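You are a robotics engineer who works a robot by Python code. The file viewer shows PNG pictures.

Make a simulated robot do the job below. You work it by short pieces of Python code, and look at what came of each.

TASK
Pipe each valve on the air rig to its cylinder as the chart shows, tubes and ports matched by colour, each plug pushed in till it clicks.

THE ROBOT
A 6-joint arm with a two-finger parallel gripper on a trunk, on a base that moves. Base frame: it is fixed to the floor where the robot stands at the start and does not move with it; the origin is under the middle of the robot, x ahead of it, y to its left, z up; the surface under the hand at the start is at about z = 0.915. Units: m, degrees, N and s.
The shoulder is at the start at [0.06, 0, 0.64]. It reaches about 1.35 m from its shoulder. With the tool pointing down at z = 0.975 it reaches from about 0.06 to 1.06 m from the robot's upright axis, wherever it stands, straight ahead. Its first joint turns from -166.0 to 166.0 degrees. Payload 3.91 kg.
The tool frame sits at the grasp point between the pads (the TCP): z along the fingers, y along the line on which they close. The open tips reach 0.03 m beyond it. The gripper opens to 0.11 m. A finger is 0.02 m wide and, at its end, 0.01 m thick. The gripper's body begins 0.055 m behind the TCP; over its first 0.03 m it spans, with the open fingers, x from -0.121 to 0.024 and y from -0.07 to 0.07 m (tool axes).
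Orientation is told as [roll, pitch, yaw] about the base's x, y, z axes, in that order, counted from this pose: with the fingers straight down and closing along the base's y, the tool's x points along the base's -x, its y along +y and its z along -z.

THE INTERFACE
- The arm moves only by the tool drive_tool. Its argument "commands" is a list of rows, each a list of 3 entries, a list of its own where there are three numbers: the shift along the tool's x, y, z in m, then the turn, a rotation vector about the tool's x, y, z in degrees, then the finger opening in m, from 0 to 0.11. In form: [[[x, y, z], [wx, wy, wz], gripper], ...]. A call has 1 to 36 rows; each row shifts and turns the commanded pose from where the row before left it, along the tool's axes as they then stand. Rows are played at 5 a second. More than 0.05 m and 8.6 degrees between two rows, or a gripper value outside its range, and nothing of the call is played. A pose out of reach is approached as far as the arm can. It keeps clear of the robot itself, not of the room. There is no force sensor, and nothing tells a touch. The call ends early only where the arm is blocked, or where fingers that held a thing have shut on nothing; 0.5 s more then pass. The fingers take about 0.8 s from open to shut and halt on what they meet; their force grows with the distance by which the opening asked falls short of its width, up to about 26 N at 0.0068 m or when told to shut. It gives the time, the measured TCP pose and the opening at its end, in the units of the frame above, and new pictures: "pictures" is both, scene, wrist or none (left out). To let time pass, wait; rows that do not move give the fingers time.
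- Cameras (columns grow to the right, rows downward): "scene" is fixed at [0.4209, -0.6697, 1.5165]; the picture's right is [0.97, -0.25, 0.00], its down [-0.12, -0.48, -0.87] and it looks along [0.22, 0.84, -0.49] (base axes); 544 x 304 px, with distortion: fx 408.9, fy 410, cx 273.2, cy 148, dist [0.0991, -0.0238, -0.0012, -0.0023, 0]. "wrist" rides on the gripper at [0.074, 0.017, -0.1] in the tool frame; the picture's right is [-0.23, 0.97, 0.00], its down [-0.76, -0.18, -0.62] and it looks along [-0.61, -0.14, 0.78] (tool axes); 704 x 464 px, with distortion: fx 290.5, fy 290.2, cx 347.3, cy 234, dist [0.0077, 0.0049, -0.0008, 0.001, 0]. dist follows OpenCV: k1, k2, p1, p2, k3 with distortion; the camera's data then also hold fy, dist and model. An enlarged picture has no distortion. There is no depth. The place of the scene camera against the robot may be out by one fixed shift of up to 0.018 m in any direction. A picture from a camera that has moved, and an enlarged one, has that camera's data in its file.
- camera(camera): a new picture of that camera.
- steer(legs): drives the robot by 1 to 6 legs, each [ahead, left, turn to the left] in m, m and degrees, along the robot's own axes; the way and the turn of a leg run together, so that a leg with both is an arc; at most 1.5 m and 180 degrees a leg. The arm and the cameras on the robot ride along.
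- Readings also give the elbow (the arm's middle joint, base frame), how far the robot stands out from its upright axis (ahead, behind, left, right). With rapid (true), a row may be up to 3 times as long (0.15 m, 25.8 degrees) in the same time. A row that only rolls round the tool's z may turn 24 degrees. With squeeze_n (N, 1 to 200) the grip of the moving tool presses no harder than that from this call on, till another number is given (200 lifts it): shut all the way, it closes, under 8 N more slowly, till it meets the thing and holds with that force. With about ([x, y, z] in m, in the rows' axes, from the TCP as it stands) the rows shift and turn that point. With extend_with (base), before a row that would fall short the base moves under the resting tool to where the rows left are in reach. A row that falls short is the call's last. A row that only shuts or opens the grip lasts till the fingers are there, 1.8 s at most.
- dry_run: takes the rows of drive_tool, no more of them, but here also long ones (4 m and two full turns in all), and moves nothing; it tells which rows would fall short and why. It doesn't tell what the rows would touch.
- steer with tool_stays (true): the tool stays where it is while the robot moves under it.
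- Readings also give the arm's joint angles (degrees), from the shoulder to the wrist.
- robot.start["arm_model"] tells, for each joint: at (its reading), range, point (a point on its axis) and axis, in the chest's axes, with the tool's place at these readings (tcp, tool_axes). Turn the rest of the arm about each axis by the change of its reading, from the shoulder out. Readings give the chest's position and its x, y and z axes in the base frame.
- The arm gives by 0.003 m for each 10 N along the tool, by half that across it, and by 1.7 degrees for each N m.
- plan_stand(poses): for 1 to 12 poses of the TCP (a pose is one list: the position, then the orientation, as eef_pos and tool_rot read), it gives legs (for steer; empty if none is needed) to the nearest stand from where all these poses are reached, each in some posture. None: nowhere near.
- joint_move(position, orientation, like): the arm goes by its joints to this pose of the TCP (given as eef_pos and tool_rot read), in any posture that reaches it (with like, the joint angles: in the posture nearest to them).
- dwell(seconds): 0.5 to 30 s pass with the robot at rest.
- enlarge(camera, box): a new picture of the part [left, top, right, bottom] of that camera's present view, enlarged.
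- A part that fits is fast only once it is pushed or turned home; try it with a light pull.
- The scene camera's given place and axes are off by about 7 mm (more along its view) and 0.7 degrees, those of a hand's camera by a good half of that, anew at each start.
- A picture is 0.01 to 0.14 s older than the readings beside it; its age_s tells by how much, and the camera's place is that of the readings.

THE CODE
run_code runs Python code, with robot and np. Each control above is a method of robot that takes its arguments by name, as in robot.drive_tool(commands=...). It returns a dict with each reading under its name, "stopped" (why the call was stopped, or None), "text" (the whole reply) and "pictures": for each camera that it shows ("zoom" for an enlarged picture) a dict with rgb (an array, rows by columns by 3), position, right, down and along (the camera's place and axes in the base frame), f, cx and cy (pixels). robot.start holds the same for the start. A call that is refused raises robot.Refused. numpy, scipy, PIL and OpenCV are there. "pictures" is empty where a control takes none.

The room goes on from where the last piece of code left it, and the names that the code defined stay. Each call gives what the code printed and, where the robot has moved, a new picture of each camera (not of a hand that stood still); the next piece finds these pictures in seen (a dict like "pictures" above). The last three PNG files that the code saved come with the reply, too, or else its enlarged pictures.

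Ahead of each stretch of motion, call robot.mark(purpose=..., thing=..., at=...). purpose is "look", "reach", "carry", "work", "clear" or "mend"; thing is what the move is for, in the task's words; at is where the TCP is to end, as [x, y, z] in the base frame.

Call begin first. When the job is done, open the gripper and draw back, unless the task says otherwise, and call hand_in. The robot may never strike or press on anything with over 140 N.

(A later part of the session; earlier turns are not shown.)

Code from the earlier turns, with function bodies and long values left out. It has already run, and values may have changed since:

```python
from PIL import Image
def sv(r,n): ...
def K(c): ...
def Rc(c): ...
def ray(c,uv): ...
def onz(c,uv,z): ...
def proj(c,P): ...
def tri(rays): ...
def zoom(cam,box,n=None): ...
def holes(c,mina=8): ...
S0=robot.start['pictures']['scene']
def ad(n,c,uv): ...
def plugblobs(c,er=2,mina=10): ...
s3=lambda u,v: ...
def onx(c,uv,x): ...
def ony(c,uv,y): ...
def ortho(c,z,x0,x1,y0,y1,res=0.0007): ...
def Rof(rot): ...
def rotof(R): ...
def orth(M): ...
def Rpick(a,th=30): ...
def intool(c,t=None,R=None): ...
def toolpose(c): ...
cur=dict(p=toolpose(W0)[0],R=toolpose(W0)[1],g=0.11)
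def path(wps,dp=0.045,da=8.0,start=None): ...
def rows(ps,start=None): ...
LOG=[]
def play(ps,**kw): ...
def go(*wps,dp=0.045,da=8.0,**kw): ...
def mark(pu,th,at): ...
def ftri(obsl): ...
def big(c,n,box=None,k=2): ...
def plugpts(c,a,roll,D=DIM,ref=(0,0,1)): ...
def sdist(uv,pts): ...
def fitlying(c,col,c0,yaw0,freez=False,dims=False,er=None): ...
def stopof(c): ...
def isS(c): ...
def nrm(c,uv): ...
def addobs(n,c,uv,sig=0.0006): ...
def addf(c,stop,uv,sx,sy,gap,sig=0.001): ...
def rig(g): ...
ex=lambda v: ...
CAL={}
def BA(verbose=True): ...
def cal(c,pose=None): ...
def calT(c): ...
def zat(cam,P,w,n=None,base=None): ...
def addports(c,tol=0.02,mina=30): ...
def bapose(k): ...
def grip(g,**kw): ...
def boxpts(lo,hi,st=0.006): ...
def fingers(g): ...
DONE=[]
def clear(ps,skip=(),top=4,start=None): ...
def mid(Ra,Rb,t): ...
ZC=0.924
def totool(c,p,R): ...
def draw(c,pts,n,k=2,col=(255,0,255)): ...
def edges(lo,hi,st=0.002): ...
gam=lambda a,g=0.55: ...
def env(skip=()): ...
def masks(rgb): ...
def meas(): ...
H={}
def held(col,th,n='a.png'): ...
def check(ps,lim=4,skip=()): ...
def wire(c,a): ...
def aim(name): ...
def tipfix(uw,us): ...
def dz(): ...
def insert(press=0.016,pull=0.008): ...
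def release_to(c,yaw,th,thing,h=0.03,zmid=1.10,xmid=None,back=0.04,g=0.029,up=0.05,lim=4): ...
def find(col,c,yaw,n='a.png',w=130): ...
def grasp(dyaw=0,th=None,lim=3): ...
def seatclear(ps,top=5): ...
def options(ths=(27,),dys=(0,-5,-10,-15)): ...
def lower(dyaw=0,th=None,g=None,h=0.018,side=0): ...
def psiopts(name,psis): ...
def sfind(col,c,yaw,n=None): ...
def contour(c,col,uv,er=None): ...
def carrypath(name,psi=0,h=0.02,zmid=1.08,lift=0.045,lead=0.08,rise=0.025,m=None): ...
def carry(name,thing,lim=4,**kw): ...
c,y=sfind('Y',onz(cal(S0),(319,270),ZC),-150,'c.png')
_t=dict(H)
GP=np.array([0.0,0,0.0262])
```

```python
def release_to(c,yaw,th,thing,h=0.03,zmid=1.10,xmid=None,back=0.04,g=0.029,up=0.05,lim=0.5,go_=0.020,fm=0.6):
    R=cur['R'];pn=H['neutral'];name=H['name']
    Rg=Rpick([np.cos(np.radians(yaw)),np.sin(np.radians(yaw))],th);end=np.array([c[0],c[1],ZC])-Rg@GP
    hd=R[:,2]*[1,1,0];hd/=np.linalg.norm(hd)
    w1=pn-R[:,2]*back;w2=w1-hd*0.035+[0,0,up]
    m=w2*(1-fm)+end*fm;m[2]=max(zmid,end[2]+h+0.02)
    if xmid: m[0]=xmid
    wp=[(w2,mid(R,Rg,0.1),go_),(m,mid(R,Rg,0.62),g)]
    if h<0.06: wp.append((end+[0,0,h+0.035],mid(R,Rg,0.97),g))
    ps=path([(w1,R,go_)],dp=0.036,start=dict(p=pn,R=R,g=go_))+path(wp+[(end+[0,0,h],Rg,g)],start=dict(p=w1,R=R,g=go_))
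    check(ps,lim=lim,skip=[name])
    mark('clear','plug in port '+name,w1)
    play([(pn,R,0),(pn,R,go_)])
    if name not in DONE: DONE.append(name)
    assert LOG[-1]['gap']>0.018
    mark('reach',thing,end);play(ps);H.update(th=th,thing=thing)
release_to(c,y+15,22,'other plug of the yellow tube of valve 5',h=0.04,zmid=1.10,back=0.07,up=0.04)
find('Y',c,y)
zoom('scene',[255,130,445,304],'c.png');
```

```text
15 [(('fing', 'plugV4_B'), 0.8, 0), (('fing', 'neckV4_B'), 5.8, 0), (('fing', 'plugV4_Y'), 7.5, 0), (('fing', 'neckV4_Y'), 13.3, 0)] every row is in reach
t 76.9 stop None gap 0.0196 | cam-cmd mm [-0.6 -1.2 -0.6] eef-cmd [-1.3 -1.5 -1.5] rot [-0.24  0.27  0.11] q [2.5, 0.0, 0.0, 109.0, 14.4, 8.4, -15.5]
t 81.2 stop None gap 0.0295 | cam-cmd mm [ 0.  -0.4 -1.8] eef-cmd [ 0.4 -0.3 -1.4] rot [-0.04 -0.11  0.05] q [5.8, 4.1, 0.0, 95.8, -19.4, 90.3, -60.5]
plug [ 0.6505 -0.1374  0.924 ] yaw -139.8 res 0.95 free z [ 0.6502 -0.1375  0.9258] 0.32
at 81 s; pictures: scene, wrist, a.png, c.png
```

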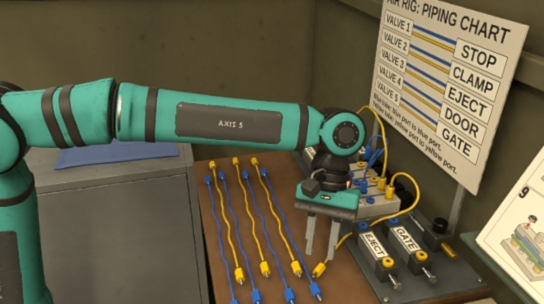

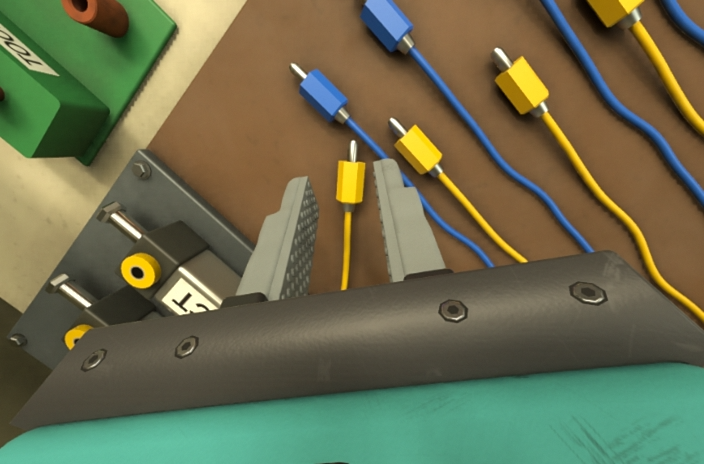

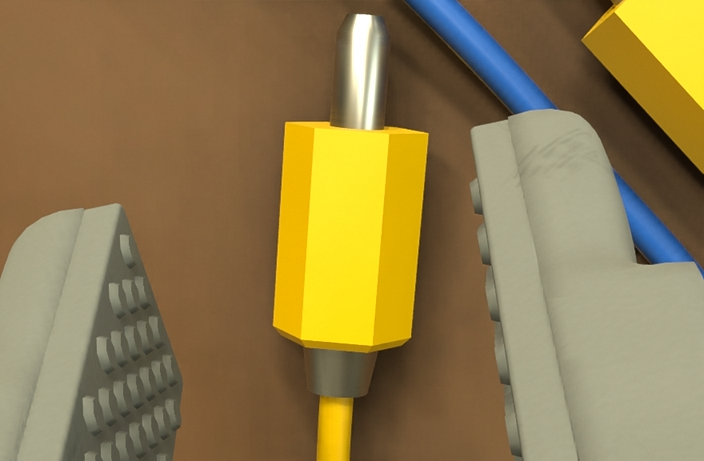

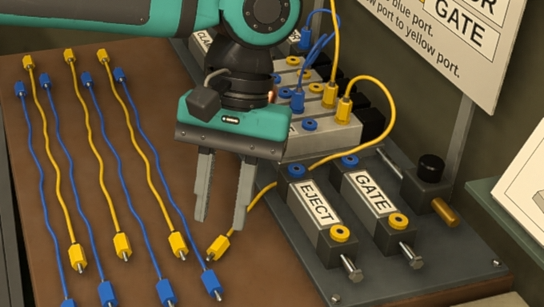

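```python
H['c']=H['c']+cur['R'][:,1]*0.0012
grasp(15)
big(zat('scene',H['c']+[0,0,0.01],90),'b.png')
```

```text
[(('fing', 'table'), 1.3, 0), (('box', 'valves'), 4.9, 0), (('box', 'EJECT'), 8.7, 0), (('box', 'vbase'), 9.3, 0)]
t 82.2 stop None gap 0.0295 | cam-cmd mm [-0.8 -0.  -1.7] eef-cmd [ 0.1 -1.1 -1. ] rot [-0.11 -0.14 -0.19] q [5.9, 4.8, 0.0, 99.0, -19.2, 87.2, -58.0]
t 82.8 stop None gap 0.0146 | cam-cmd mm [-0.9  0.  -1.2] eef-cmd [ 0.1 -1.1 -0.6] rot [-0.15 -0.06 -0.21] q [5.9, 4.8, 0.0, 99.0, -19.2, 87.3, -58.0]
in hand [-0.1 -0.1 26.9] yaw err 0.4 res 2.02
at 83 s; pictures: scene, wrist, c.png, b.png
```

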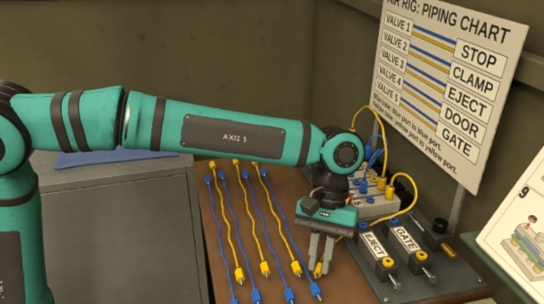

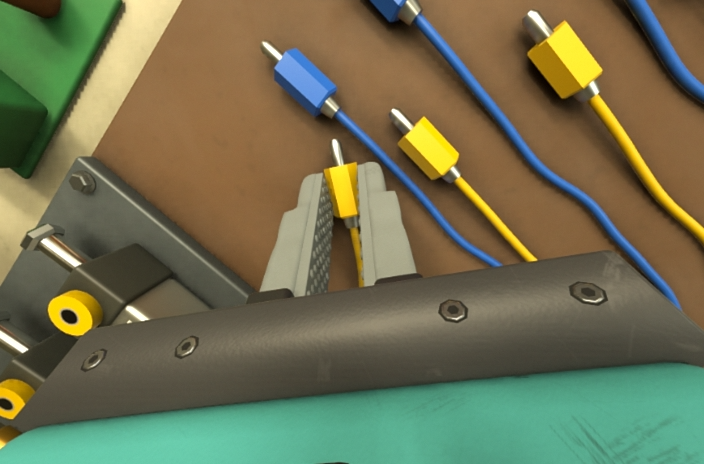

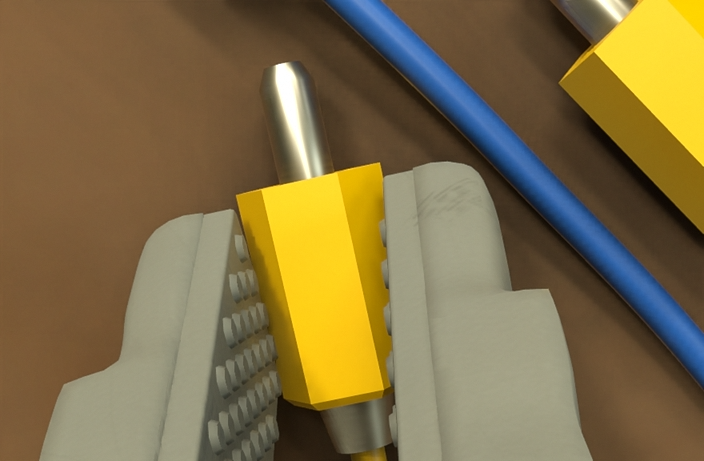

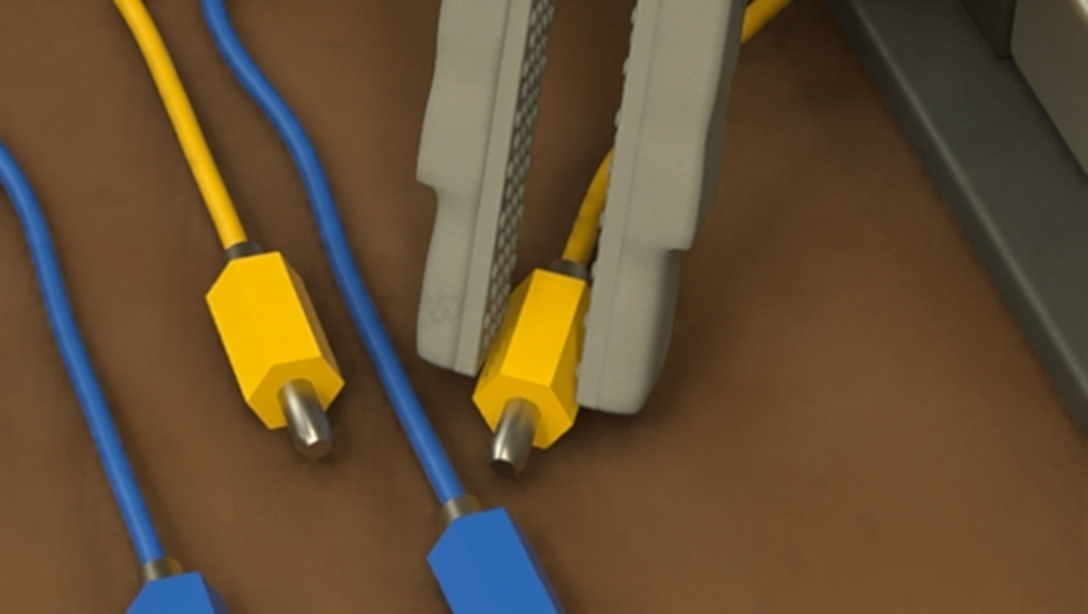

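```python
carry('GATE_Y','yellow tube plug to GATE yellow port',psi=0,m=[0.69,-0.18,1.06],lead=0.04,rise=0.035)
```

```text
16 [(('box', 'valves'), 9.8, 0), (('fing', 'table'), 24.0, 0), (('box', 'EJECT'), 25.0, 0), (('box', 'portEJECT_B'), 26.1, 0)] every row is in reach
seated [(('fing', 'portGATE_Y'), 2.8, 0), (('fing', 'GATE'), 6.4, 0), (('cam', 'table'), 18.1, 0), (('body', 'portEJECT_Y'), 22.0, 0), (('fing', 'portEJECT_Y'), 22.5, 0)]
t 86.6 stop None gap 0.0146 | cam-cmd mm [-0.9 -0.8 -1.2] eef-cmd [-0.5 -1.6 -0.5] rot [-0.02  0.23 -0.16] q [18.6, 0.1, 0.0, 108.9, 77.2, 17.4, -83.7]
ports ['GATE_Y', 'GATE_B'] fix mm [-0.5  1.2  1.3] res 2.5 TIP-PORT [-1.4 -0.  20.3] axis [-0.0041 -0.0004 -1.    ]
at 87 s; pictures: scene, wrist, a.png, b.png, c.png
```

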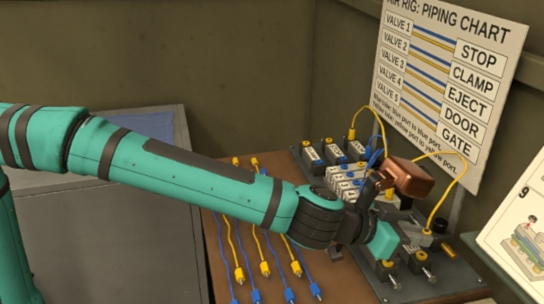

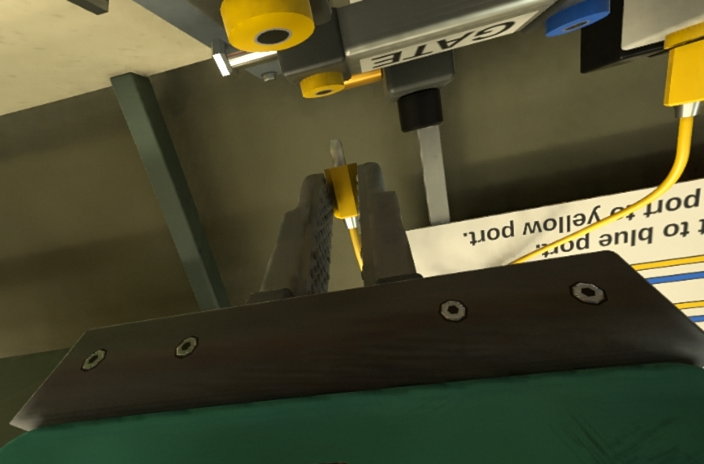

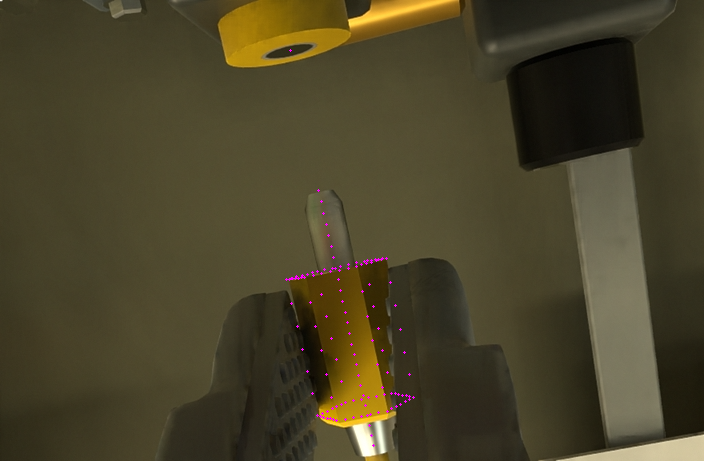

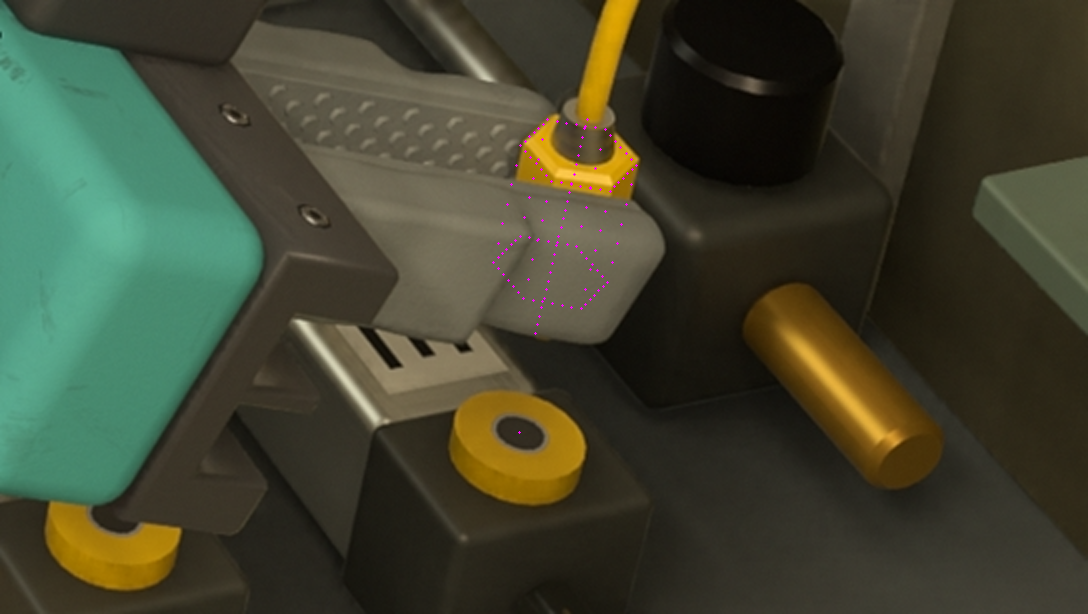

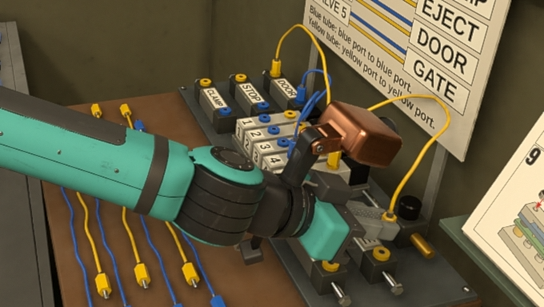

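```python
tipfix((322,191),(543,333))
insert(press=0.0165,pull=0.0085)
```

```text
tip-port [-0.   0.1 20.3] [0.0003, 0.0003]
t 87.9 stop None gap 0.0146 | cam-cmd mm [-1.  -0.8  0.5] eef-cmd [-1.5 -2.4  0.4] rot [ 0.1   0.05 -0.16] q [18.6, 0.8, 0.0, 110.9, 86.1, 17.0, -93.0]
t 88.9 stop None gap 0.0146 | cam-cmd mm [-0.2 -0.6  3.3] eef-cmd [-2.2 -1.   2.5] rot [-0.02 -0.49 -0.12] q [18.6, 1.1, 0.0, 111.7, 91.5, 17.1, -98.4]
t 89.6 stop None gap 0.0146 | cam-cmd mm [-2.  -0.6 -3.6] eef-cmd [-1.7 -1.2 -5. ] rot [ 0.15  0.53 -0.05] q [18.7, 1.1, 0.0, 111.3, 86.6, 17.2, -93.6]
give mm: entry 1.3 press 3.7 pull -3.5; depth pressed 12.8 pulled 12.0
at 90 s; pictures: scene, wrist, a.png, b.png
```

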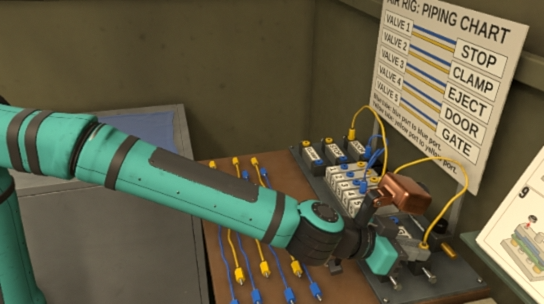

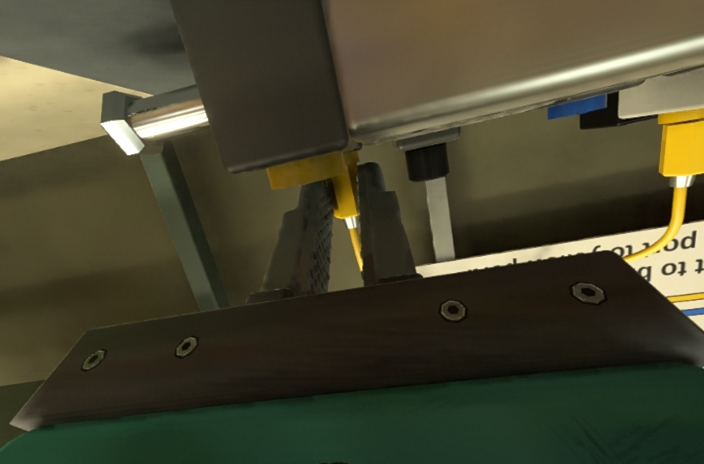

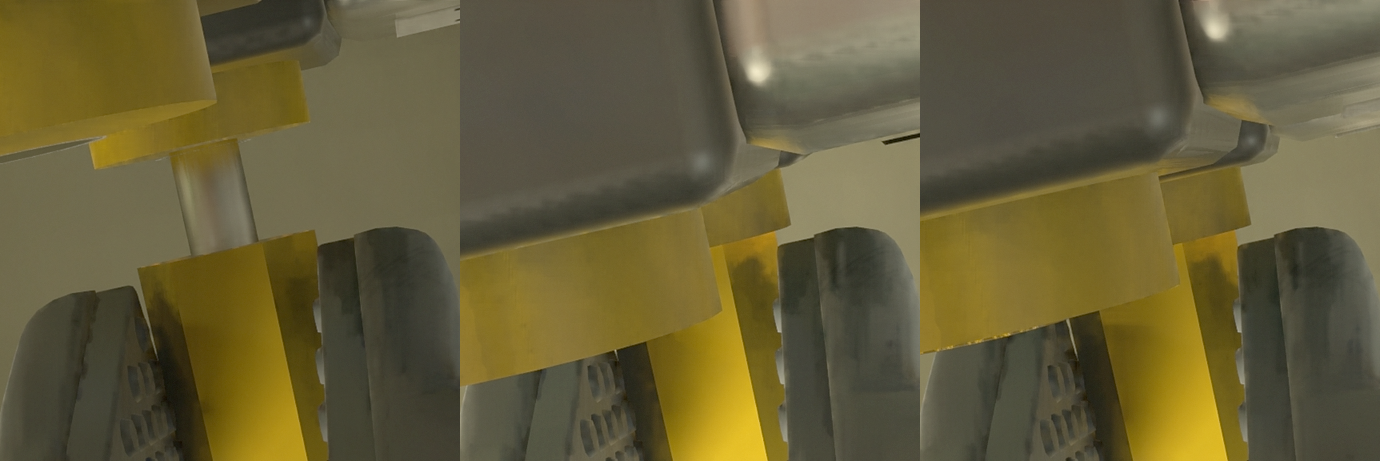

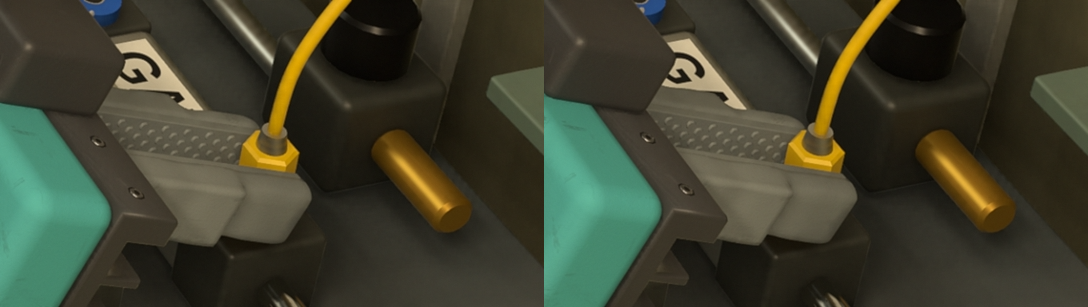

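```python
release_to((0.626,0.222),90,27,'first plug of the blue tube for valve 5',zmid=1.08,back=0.04,xmid=0.66)
find('B',(0.626,0.222),90)
zoom('scene',[300,100,480,290],'c.png');
```

```text
18 [(('fing', 'portGATE_Y'), 7.0, 0), (('fing', 'GATE'), 11.4, 0), (('fing', 'portEJECT_Y'), 21.8, 1), (('cam', 'table'), 23.1, 0)] every row is in reach
t 90.3 stop None gap 0.0196 | cam-cmd mm [-0.  -0.2 -1.2] eef-cmd [-0.  -1.9 -2. ] rot [0.04 0.13 0.02] q [18.7, 1.2, 0.0, 111.4, 88.4, 17.3, -95.5]
t 95.1 stop None gap 0.0287 | cam-cmd mm [ 0.  -0.9 -1.6] eef-cmd [-0.2  0.2 -1.6] rot [ 0.33  0.11 -0.38] q [-11.6, -1.6, 0.0, 104.1, 27.8, 73.4, 94.8]
plug [0.6268 0.221  0.924 ] yaw 90.0 res 0.68 free z [0.6267 0.221  0.923 ] 0.33
at 95 s; pictures: scene, wrist, a.png, c.png
```

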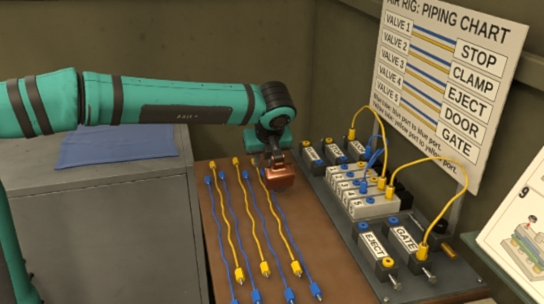

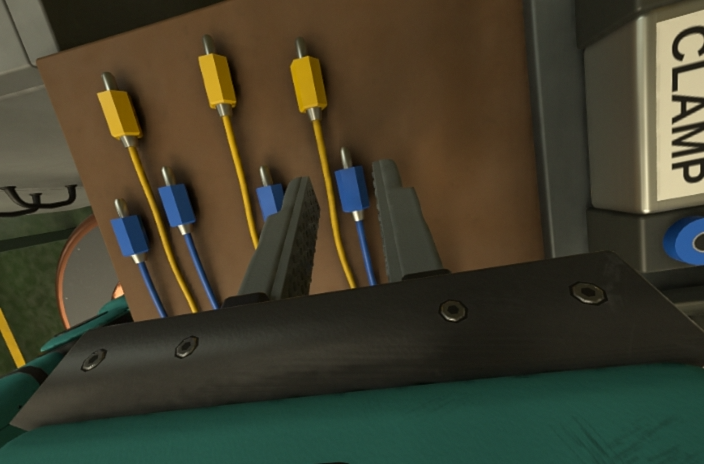

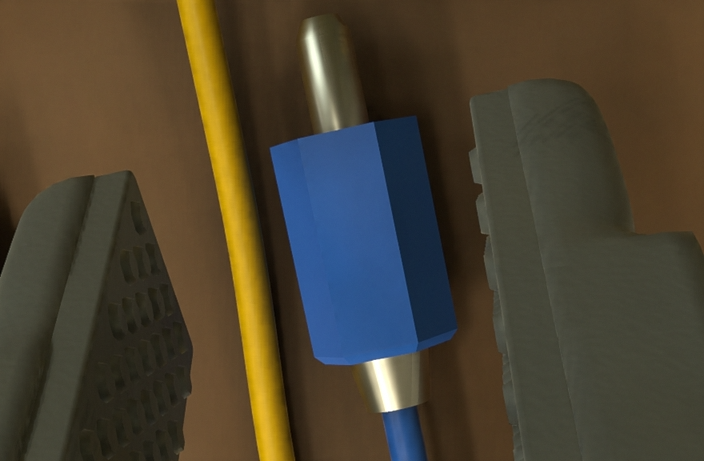

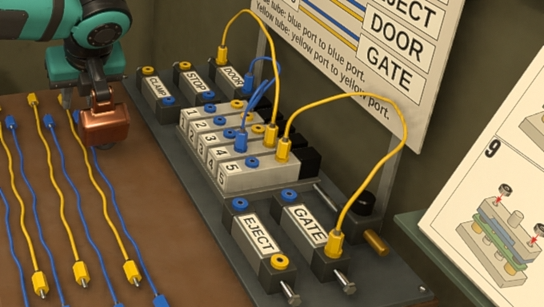

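```python
def grasp_aside(shift,dyaw=0,g=0.0215):
    th=H['th'];y=H['yaw']+np.radians(dyaw);Rg=Rpick([np.cos(y),np.sin(y)],th);p,R=meas()
    end=H['c']-Rg@GP+cur['p']-p;s=Rg[:,1]*shift
    mark('reach',H['thing'],end+s)
    play([(end+[0,0,0.018],Rg,g),(end+[0,0,0.009],Rg,g),(end+[0,0,0.0038],Rg,g),(end+s*0.5+[0,0,0.0036],Rg,g),(end+s+[0,0,0.003],Rg,g),(end+s,Rg,g)])
    find(H['col'],H['c']+s,np.degrees(y));p,R=meas();print('plug in tool',R.T@(H['c']-p))
H['c'][2]=0.9236
grasp_aside(0.010)
```

```text
t 96.6 stop None gap 0.0218 | cam-cmd mm [ 1.3 -1.3  1.1] eef-cmd [-0.5 -0.9  0.5] rot [ 0.29  0.13 -0.4 ] q [-11.3, -0.1, 0.0, 105.4, 28.3, 71.2, 93.3]
plug [0.6353 0.2204 0.924 ] yaw 85.8 res 1.53 free z [0.635  0.2203 0.9224] 0.87
plug in tool [-0.001  -0.0021  0.028 ]
at 97 s; pictures: scene, wrist, a.png
```

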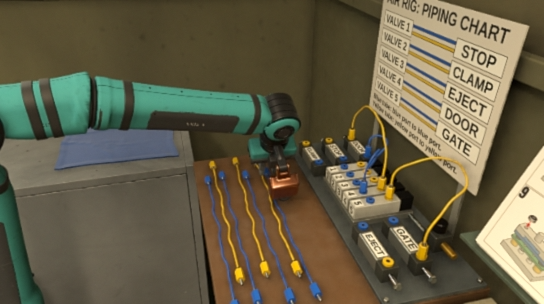

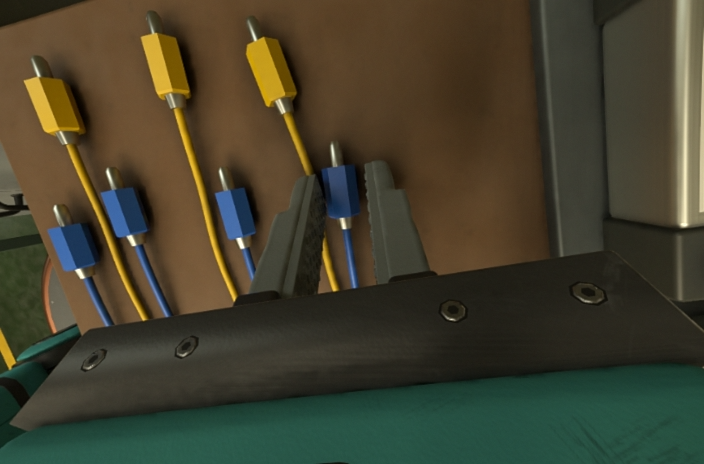

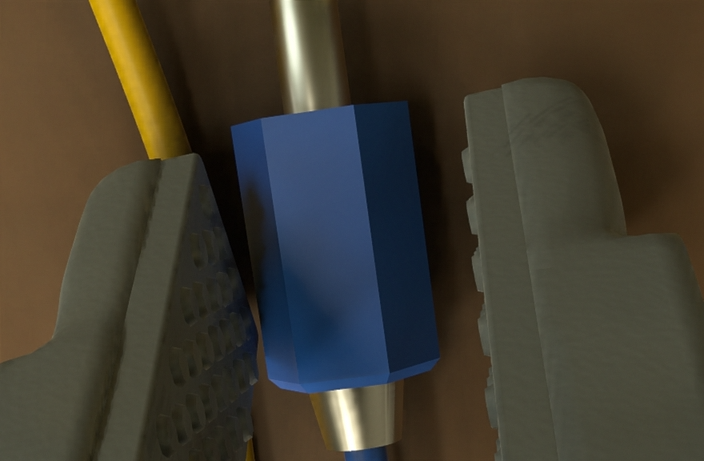

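```python
grip(0.0);held('B',27,'c.png')
z=zoom('wrist',[280,180,420,290]);Image.fromarray(gam(z['rgb'],.7)).save('a.png')
```

```text
t 97.2 stop None gap 0.0149 | cam-cmd mm [-0.2  0.4  0.3] eef-cmd [-0.4 -0.8  0.3] rot [ 0.13 -0.09 -0.28] q [-11.3, -0.1, 0.0, 105.4, 28.2, 71.0, 93.2]
in hand [-0.8  0.3 27.5] yaw err -2.6 res 7.98
at 97 s; pictures: scene, wrist, c.png, a.png
```

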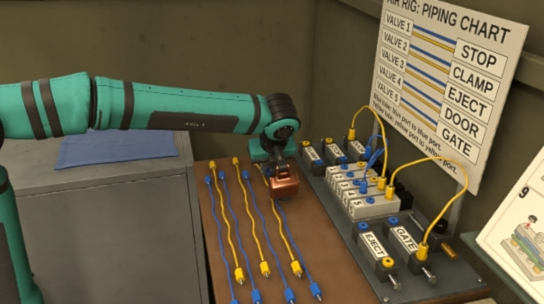

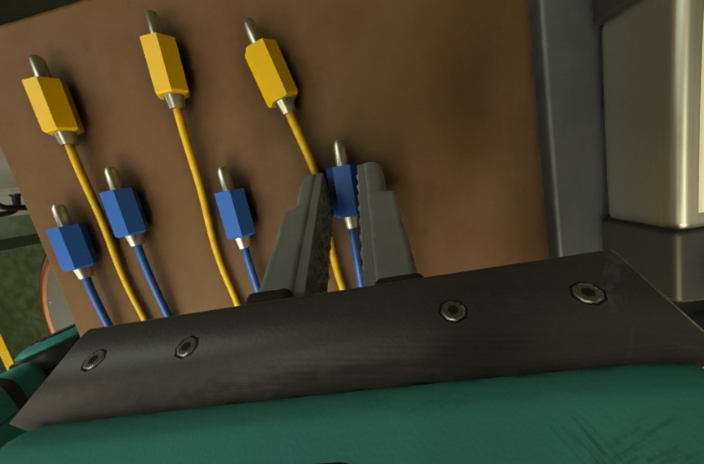

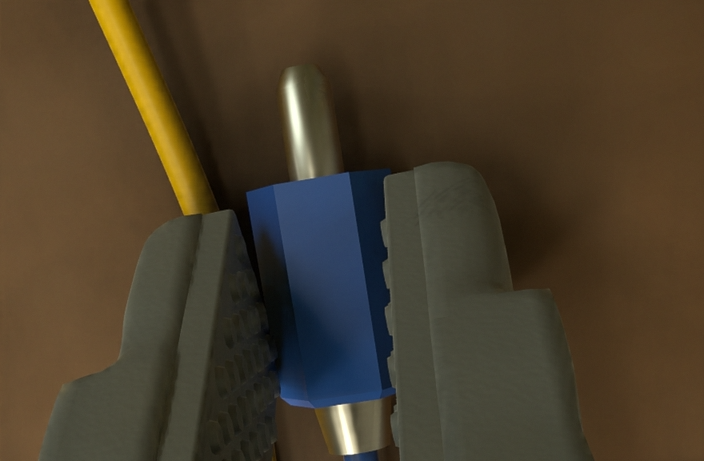

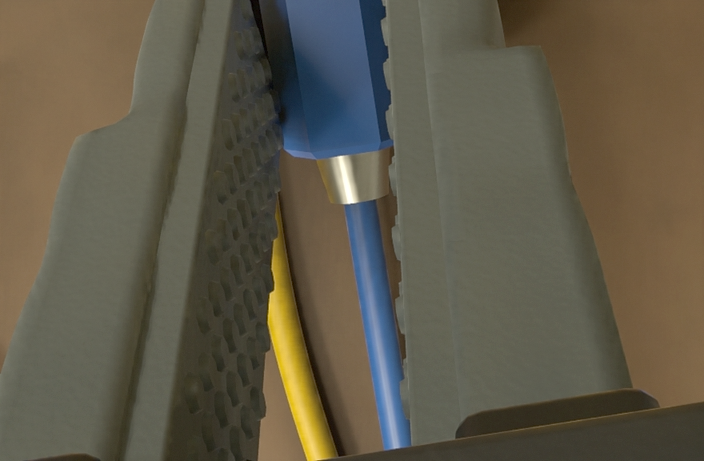

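```python
ps=carrypath('V5_B',m=[0.66,0.09,1.09],lead=0.06,rise=0.025);check(ps);seatclear(ps)
mark('carry','blue tube plug to valve 5 blue port',ps[-1][0]-[0,0,0.02])
play(ps[:1]);zoom('wrist',[280,125,420,230],'c.png');
```

```text
19 [(('fing', 'plugV4_B'), 12.7, 18), (('fing', 'neckV4_B'), 14.7, 18), (('fing', 'table'), 23.0, 0), (('fing', 'portV5_B'), 33.3, 18)] every row is in reach
seated [(('fing', 'portV5_B'), 2.6, 0), (('fing', 'portV4_B'), 4.8, 0), (('fing', 'plugV4_B'), 5.7, 0), (('fing', 'valves'), 5.9, 0), (('fing', 'neckV4_B'), 10.7, 0)]
t 98.1 stop None gap 0.0148 | cam-cmd mm [ 0.3 -1.6 -0.8] eef-cmd [ 0.  -1.2 -0.7] rot [ 0.43 -0.2  -0.01] q [-12.2, -1.0, 0.0, 101.5, 24.8, 74.0, 93.3]
at 98 s; pictures: scene, wrist, c.png
```

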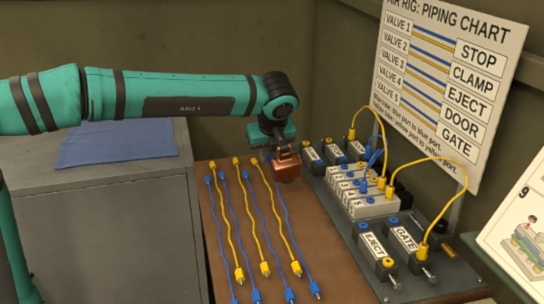

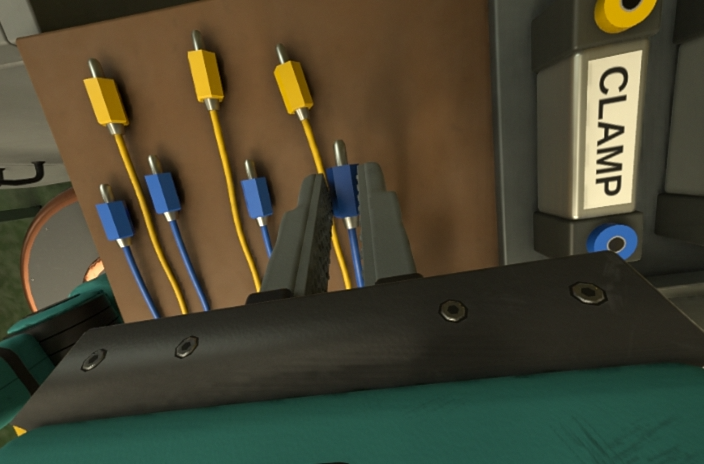

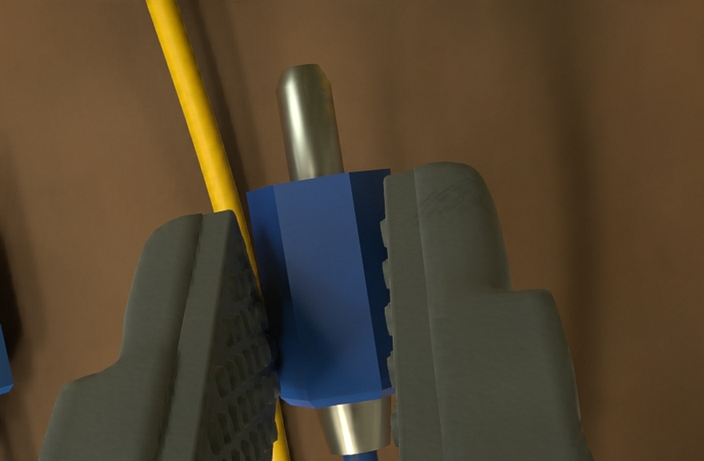

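```python
def Rinsert(psi):
    Rb=Rof([0,-(90-H['th']),psi]);a=Rb@H['ax'];return ex(np.cross(a,[0,0,-1.]))@Rb
def skew(deg):
    a=H['ax']+np.array([0,np.sin(np.radians(deg)),0]);H['ax']=a/np.linalg.norm(a);H['tip']=H['g']+H['ax']*0.0233
def carrypath(name,psi=0,h=0.02,zmid=1.08,lift=0.045,lead=0.08,rise=0.025,m=None):
    Ra=cur['R'];Rb=Rinsert(psi);hov=CAL['P'][name]+[0,0,h]-Rb@H['tip'];H['h']=h
    hd=np.array([np.cos(np.radians(psi)),np.sin(np.radians(psi)),0]);pre=hov-hd*lead+[0,0,rise]
    if m is None: m=cur['p']*0.5+pre*0.5;m[2]=zmid
    a=path([(cur['p']+[0,0,lift],mid(Ra,Rb,0.04),0),(np.array(m),mid(Ra,Rb,0.58),0),(pre,Rb,0)])
    return a+path([(hov,Rb,0)],dp=0.028,start=dict(p=pre,R=Rb,g=0))
skew(2.6)
carry('V5_B','blue tube plug to valve 5 blue port',m=[0.66,0.09,1.09],lead=0.06,rise=0.025,lift=0.012)
```

```text
18 [(('fing', 'plugV4_B'), 12.6, 17), (('fing', 'neckV4_B'), 14.8, 17), (('fing', 'portV5_B'), 32.9, 17), (('fing', 'portV4_B'), 33.8, 17)] every row is in reach
seated [(('fing', 'portV5_B'), 1.9, 0), (('fing', 'valves'), 5.0, 0), (('fing', 'plugV4_B'), 5.1, 0), (('fing', 'portV4_B'), 5.2, 0), (('fing', 'neckV4_B'), 10.2, 0)]
t 102.3 stop None gap 0.0148 | cam-cmd mm [-1.2 -2.6  0.5] eef-cmd [-0.9 -2.  -0.2] rot [ 0.16 -0.04 -0.27] q [2.3, -4.9, 0.0, 110.8, 3.9, 10.9, -7.1]
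ports ['V5_B', 'EJECT_B', 'V3_B'] fix mm [0.7 0.7 0.3] res 3.7 TIP-PORT [-0.3 -1.6 20.6] axis [ 0.0025  0.0018 -1.    ]
at 103 s; pictures: scene, wrist, a.png, b.png, c.png
```

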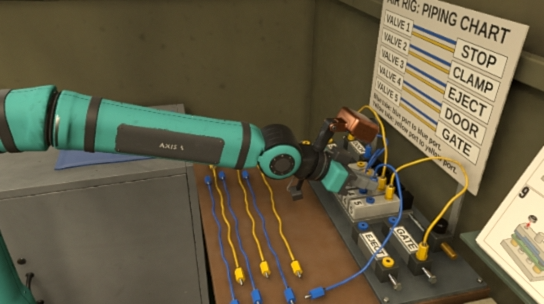

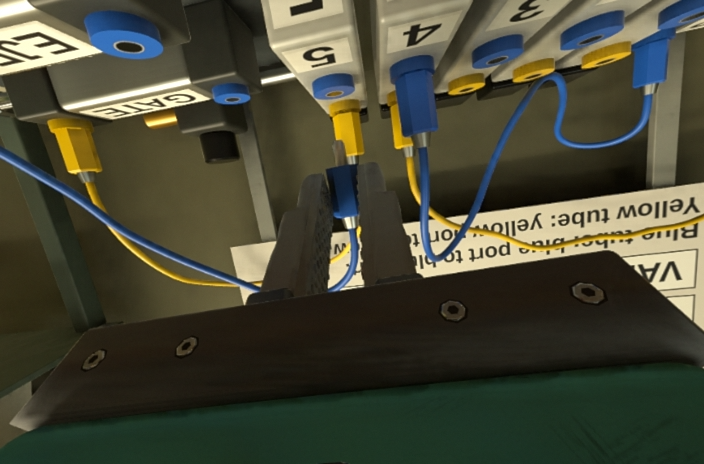

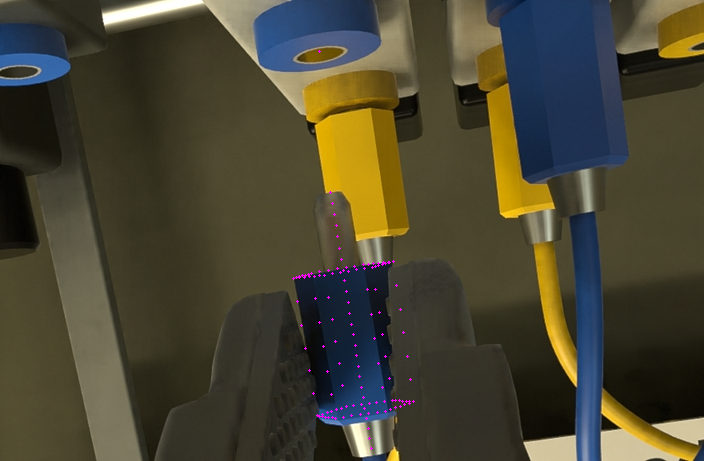

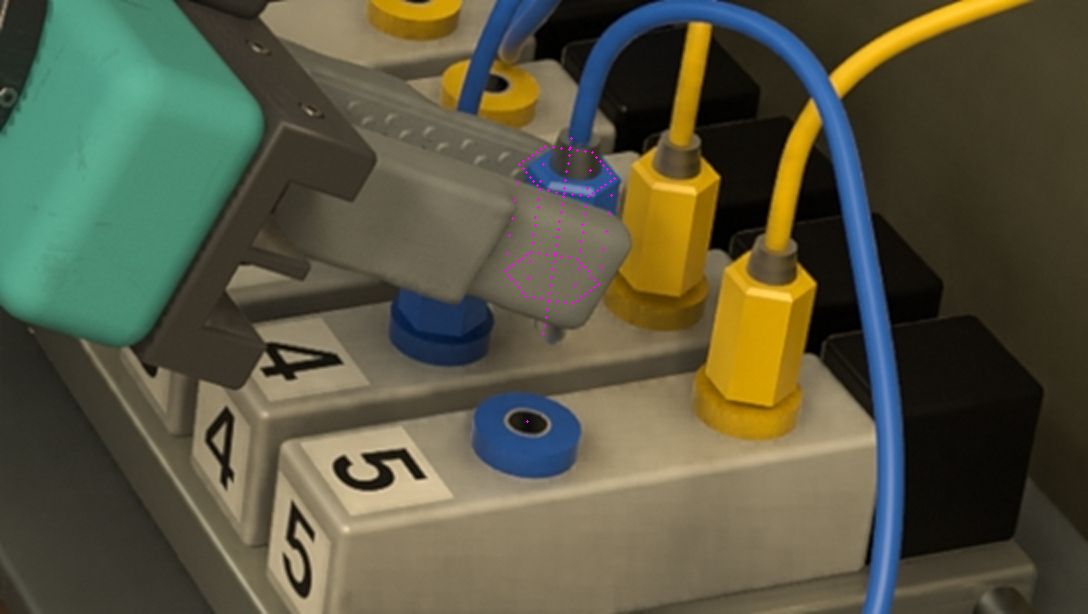

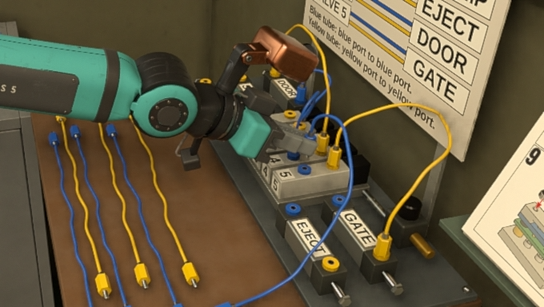

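```python
tipfix((330,192),(551,338))
insert(press=0.0165,pull=0.0085)
now=robot.camera(camera='scene')['pictures']['scene'];print([(b[0],onz(cal(now),b[1:3],ZC)) for b in plugblobs(now,2) if b[2]>255])
c,y=sfind('B',onz(cal(S0),(317,293),ZC),-170,'c.png')
H.update(c=c,yaw=np.radians(y));options((27,20,15),(0,15,-15))
```

```text
tip-port [ 1.  -2.1 20.1] [0.0004, 0.0004]
t 104.1 stop None gap 0.0148 | cam-cmd mm [ 0.  -2.6  0.5] eef-cmd [ 0.1 -2.   0.8] rot [ 0.05 -0.3  -0.2 ] q [2.1, -4.5, 0.0, 113.1, 3.6, 7.9, -6.6]
t 105.1 stop None gap 0.0148 | cam-cmd mm [-0.1 -0.4  3.7] eef-cmd [ 0.3 -2.   2.8] rot [-0.02 -0.69 -0.14] q [2.1, -4.2, 0.0, 114.0, 4.3, 6.3, -7.3]
t 105.8 stop None gap 0.0148 | cam-cmd mm [-0.2 -1.4 -3.9] eef-cmd [ 0.1 -2.6 -4.9] rot [ 0.12  0.44 -0.18] q [2.1, -4.2, 0.0, 113.4, 3.9, 8.0, -7.0]
give mm: entry 0.5 press 3.1 pull -4.5; depth pressed 13.4 pulled 13.0
[('B', array([ 0.5775, -0.1779,  0.924 ])), ('B', array([ 0.6259, -0.1875,  0.924 ])), ('B', array([ 0.5199, -0.1662,  0.924 ])), ('B', array([ 0.481 , -0.1678,  0.924 ])), ('Y', array([ 0.5502, -0.0979,  0.924 ])), ('Y', array([ 0.6088, -0.1143,  0.924 ])), ('Y', array([ 0.7851, -0.1511,  0.924 ])), ('Y', array([ 0.5001, -0.0747,  0.924 ])), ('Y', array([ 0.4998, -0.1064,  0.924 ]))]
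scene [ 0.6249 -0.1881  0.924 ] -174.8 0.79
27 0 [(('box', 'EJECT'), -16.8, 0), (('fing', 'table'), 0.6, 0), (('box', 'portEJECT_Y'), 2.7, 0), (('box', 'plate'), 5.3, 0)]
27 15 [(('box', 'EJECT'), -16.7, 0), (('fing', 'table'), 0.6, 0), (('box', 'portEJECT_Y'), 2.1, 0), (('box', 'plate'), 5.3, 0)]
27 -15 [(('box', 'EJECT'), -16.5, 0), (('box', 'portEJECT_Y'), -2.4, 0), (('fing', 'table'), 0.6, 0), (('box', 'plate'), 5.3, 0)]
20 0 [(('box', 'EJECT'), -12.5, 0), (('box', 'portEJECT_Y'), -4.3, 0), (('fing', 'table'), 1.6, 0), (('box', 'plate'), 22.9, 0)]
20 15 [(('box', 'EJECT'), -12.8, 0), (('fing', 'table'), 1.6, 0), (('box', 'portEJECT_Y'), 2.1, 0), (('box', 'portEJECT_B'), 17.0, 0)]
20 -15 [(('box', 'EJECT'), -9.6, 0), (('box', 'portEJECT_Y'), -4.3, 0), (('fing', 'table'), 1.6, 0), (('box', 'plate'), 22.9, 0)]
15 0 [(('box', 'portEJECT_Y'), -4.2, 0), (('box', 'EJECT'), -0.5, 0), (('fing', 'table'), 2.4, 0), (('box', 'plate'), 35.2, 0)]
15 15 [(('box', 'EJECT'), -0.5, 0), (('fing', 'table'), 2.4, 0), (('box', 'portEJECT_Y'), 3.7, 0), (('box', 'portEJECT_B'), 22.6, 0)]
15 -15 [(('box', 'portEJECT_Y'), -3.5, 0), (('box', 'EJECT'), -0.1, 0), (('fing', 'table'), 2.4, 0), (('box', 'plate'), 35.2, 0)]
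at 106 s; pictures: scene, wrist, a.png, b.png, c.png
```

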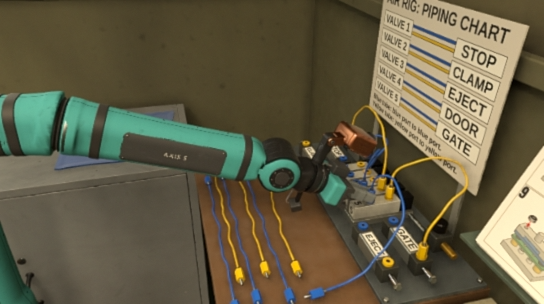

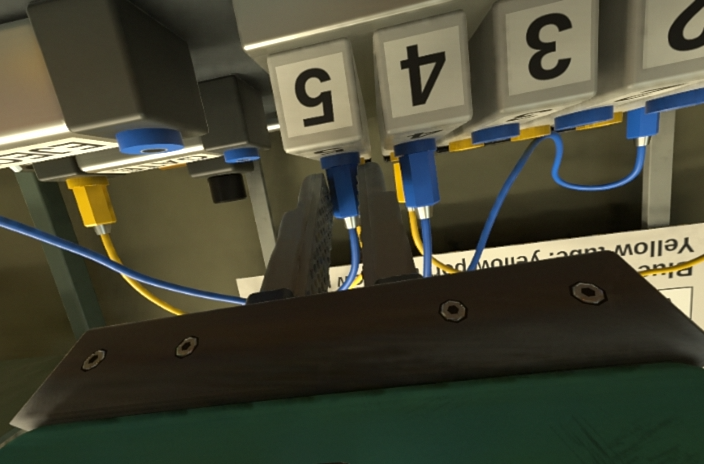

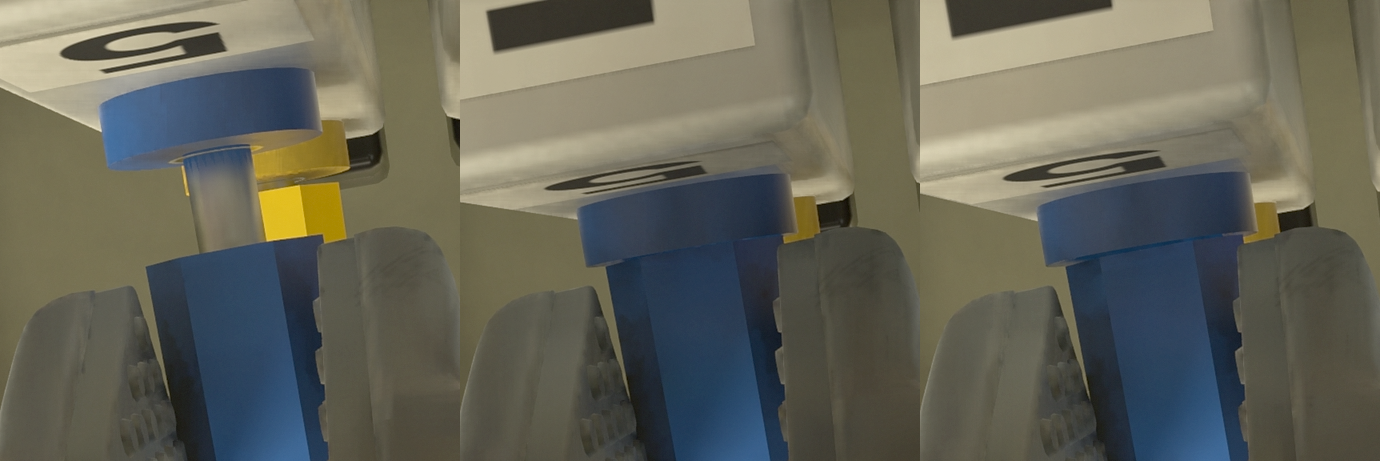

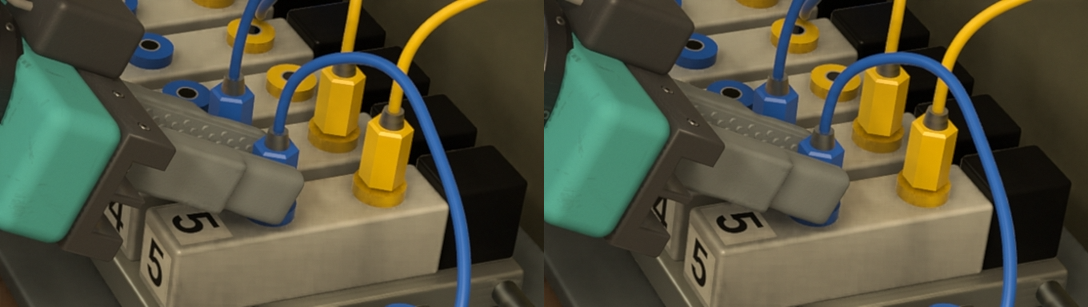

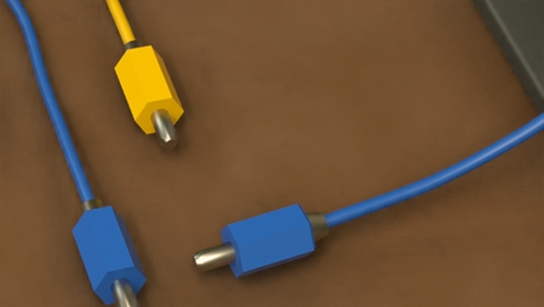

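```python
GP=np.array([0.0,0,0.0266])
options((8,),(0,))
_t=dict(H);H.update(c=np.array([0.621,-0.193,ZC]),yaw=np.radians(-128));options((25,),(0,5));H.update(_t)
release_to(c,y,8,'other plug of the blue tube of valve 5',h=0.04,zmid=1.11,back=0.045,up=0.05,xmid=0.64)
find('B',c,y)
zoom('scene',[255,130,445,304],'c.png');
```

```text
8 0 [(('fing', 'table'), 3.9, 0), (('box', 'portEJECT_Y'), 11.9, 0), (('box', 'EJECT'), 16.7, 0), (('box', 'plate'), 52.4, 0)]
25 0 [(('fing', 'table'), 1.2, 0), (('box', 'EJECT'), 8.3, 0), (('box', 'portEJECT_B'), 14.4, 0), (('box', 'plate'), 17.6, 0)]
25 5 [(('fing', 'table'), 1.2, 0), (('box', 'EJECT'), 16.8, 0), (('box', 'plate'), 18.2, 0), (('box', 'table'), 18.7, 0)]
12 [(('fing', 'plugV4_B'), 4.5, 0), (('fing', 'portV5_B'), 9.8, 0), (('fing', 'neckV4_B'), 10.0, 0), (('fing', 'portV4_B'), 10.1, 0)] every row is in reach
t 106.6 stop None gap 0.0199 | cam-cmd mm [-1.2 -2.4  0.5] eef-cmd [ 0.  -2.7 -0.9] rot [-0.04  0.07 -0.22] q [2.1, -4.2, 0.0, 113.6, 3.6, 7.5, -6.7]
t 109.6 stop None gap 0.0288 | cam-cmd mm [-2.5 -2.   0.1] eef-cmd [-3.7 -2.2 -0.4] rot [ 0.21 -0.08 -0.26] q [17.6, 2.4, 0.0, 96.0, -2.9, 88.7, -22.2]
plug [ 0.6239 -0.1889  0.924 ] yaw -174.8 res 0.45 free z [ 0.6242 -0.189   0.9232] 0.41
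at 110 s; pictures: scene, wrist, a.png, c.png
```

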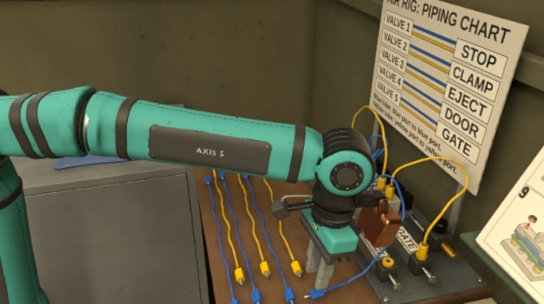

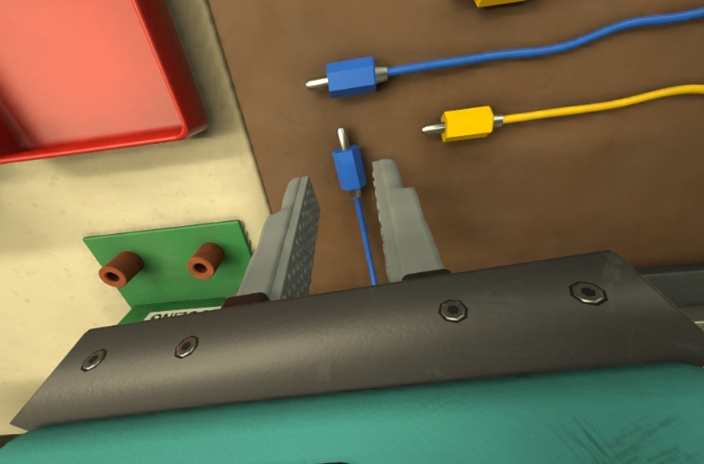

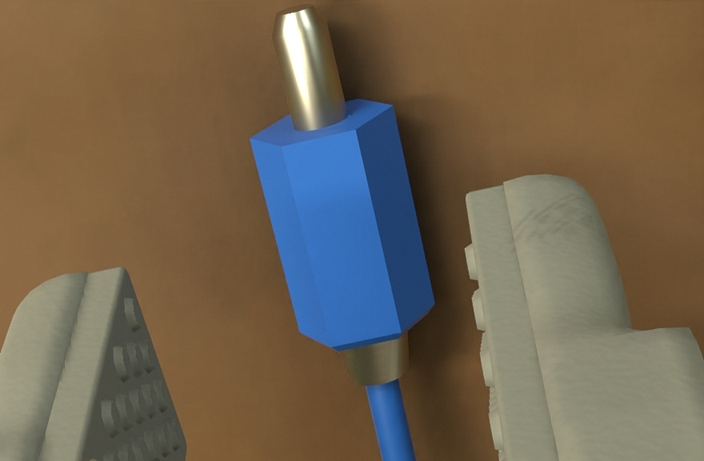

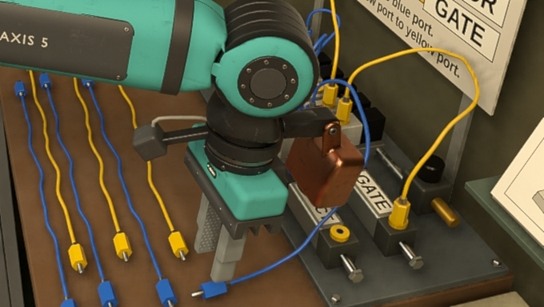

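```python
def turn_on_table(c2,yaw2,th2):
    th=H['th'];y0=H['yaw'];c0=H['c'].copy()
    H['c']=c0-[0,0,0.001];grasp()
    off=cur['p']-(c0-[0,0,0.001]-cur['R']@GP)
    def pose(c,y,t,g,dz=0):
        R=Rpick([np.cos(y),np.sin(y)],t);return (c-R@GP+off+[0,0,dz],R,g)
    y2=np.radians(yaw2);c2=np.array([c2[0],c2[1],c0[2]]);n=int(np.ceil(max(abs(np.degrees(y2-y0))/8.3,np.linalg.norm(c2-c0)/0.02)))
    a=[pose(c0+(c2-c0)*i/n,y0+(y2-y0)*i/n,th,0,0.0015 if i<n else -0.0003) for i in range(1,n+1)]
    n=int(np.ceil((th2-th)/8.5))
    b=[pose(c2,y2,th,0.020,-0.0003)]+[pose(c2,y2,th+(th2-th)*i/n,0.020,0.0007) for i in range(1,n+1)]
    cl=clear(a+b);print(cl);assert cl[1][1]>5
    mark('work','turn the loose plug on the table so the hand fits',a[-1][0]);play(a)
    mark('reach',H['thing'],b[-1][0]);play(b);H['th']=th2
    find(H['col'],c2,yaw2);p,R=meas();print('plug in tool',R.T@(H['c']-p))
turn_on_table((0.621,-0.192),-125,25)
big(zat('scene',H['c']+[0,0,0.01],90),'b.png')
```

```text
[(('fing', 'table'), 2.9, 0), (('box', 'portEJECT_Y'), 10.9, 0), (('box', 'EJECT'), 15.7, 0), (('box', 'plate'), 51.4, 0)]
t 111.5 stop None gap 0.0288 | cam-cmd mm [-0.6 -0.7 -1.3] eef-cmd [-1.4 -0.2 -1. ] rot [ 0.06 -0.09 -0.37] q [17.2, 3.0, 0.0, 99.7, -2.9, 84.4, -21.5]
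t 112.1 stop None gap 0.0147 | cam-cmd mm [-0.6 -1.  -1.6] eef-cmd [-1.4 -0.5 -1.3] rot [ 0.11 -0.04 -0.36] q [17.3, 3.1, 0.0, 99.7, -2.9, 84.5, -21.6]
in hand [ 1.2 -0.1 24.4] yaw err 1.8 res 7.6
[(('fing', 'table'), 2.1, 8), (('box', 'EJECT'), 10.7, 8), (('box', 'portEJECT_Y'), 13.0, 0), (('box', 'portEJECT_B'), 16.9, 8)]
t 113.9 stop None gap 0.0147 | cam-cmd mm [-2.7  1.2 -1.2] eef-cmd [-1.9 -0.9 -2.7] rot [ 0.19  0.13 -0.19] q [15.9, 1.0, 0.0, 101.9, -7.5, 79.7, -69.2]
t 115.4 stop None gap 0.0196 | cam-cmd mm [-1.6 -0.7 -2.5] eef-cmd [-0.9 -0.3 -2.3] rot [ 0.28  0.   -0.22] q [10.2, 3.7, 0.0, 100.8, -22.3, 86.7, -61.5]
plug [ 0.6175 -0.1944  0.924 ] yaw -142.7 res 1.23 free z [ 0.6176 -0.1945  0.9225] 0.41
plug in tool [0.0065 0.002  0.0279]
at 115 s; pictures: scene, wrist, c.png, a.png, b.png
```

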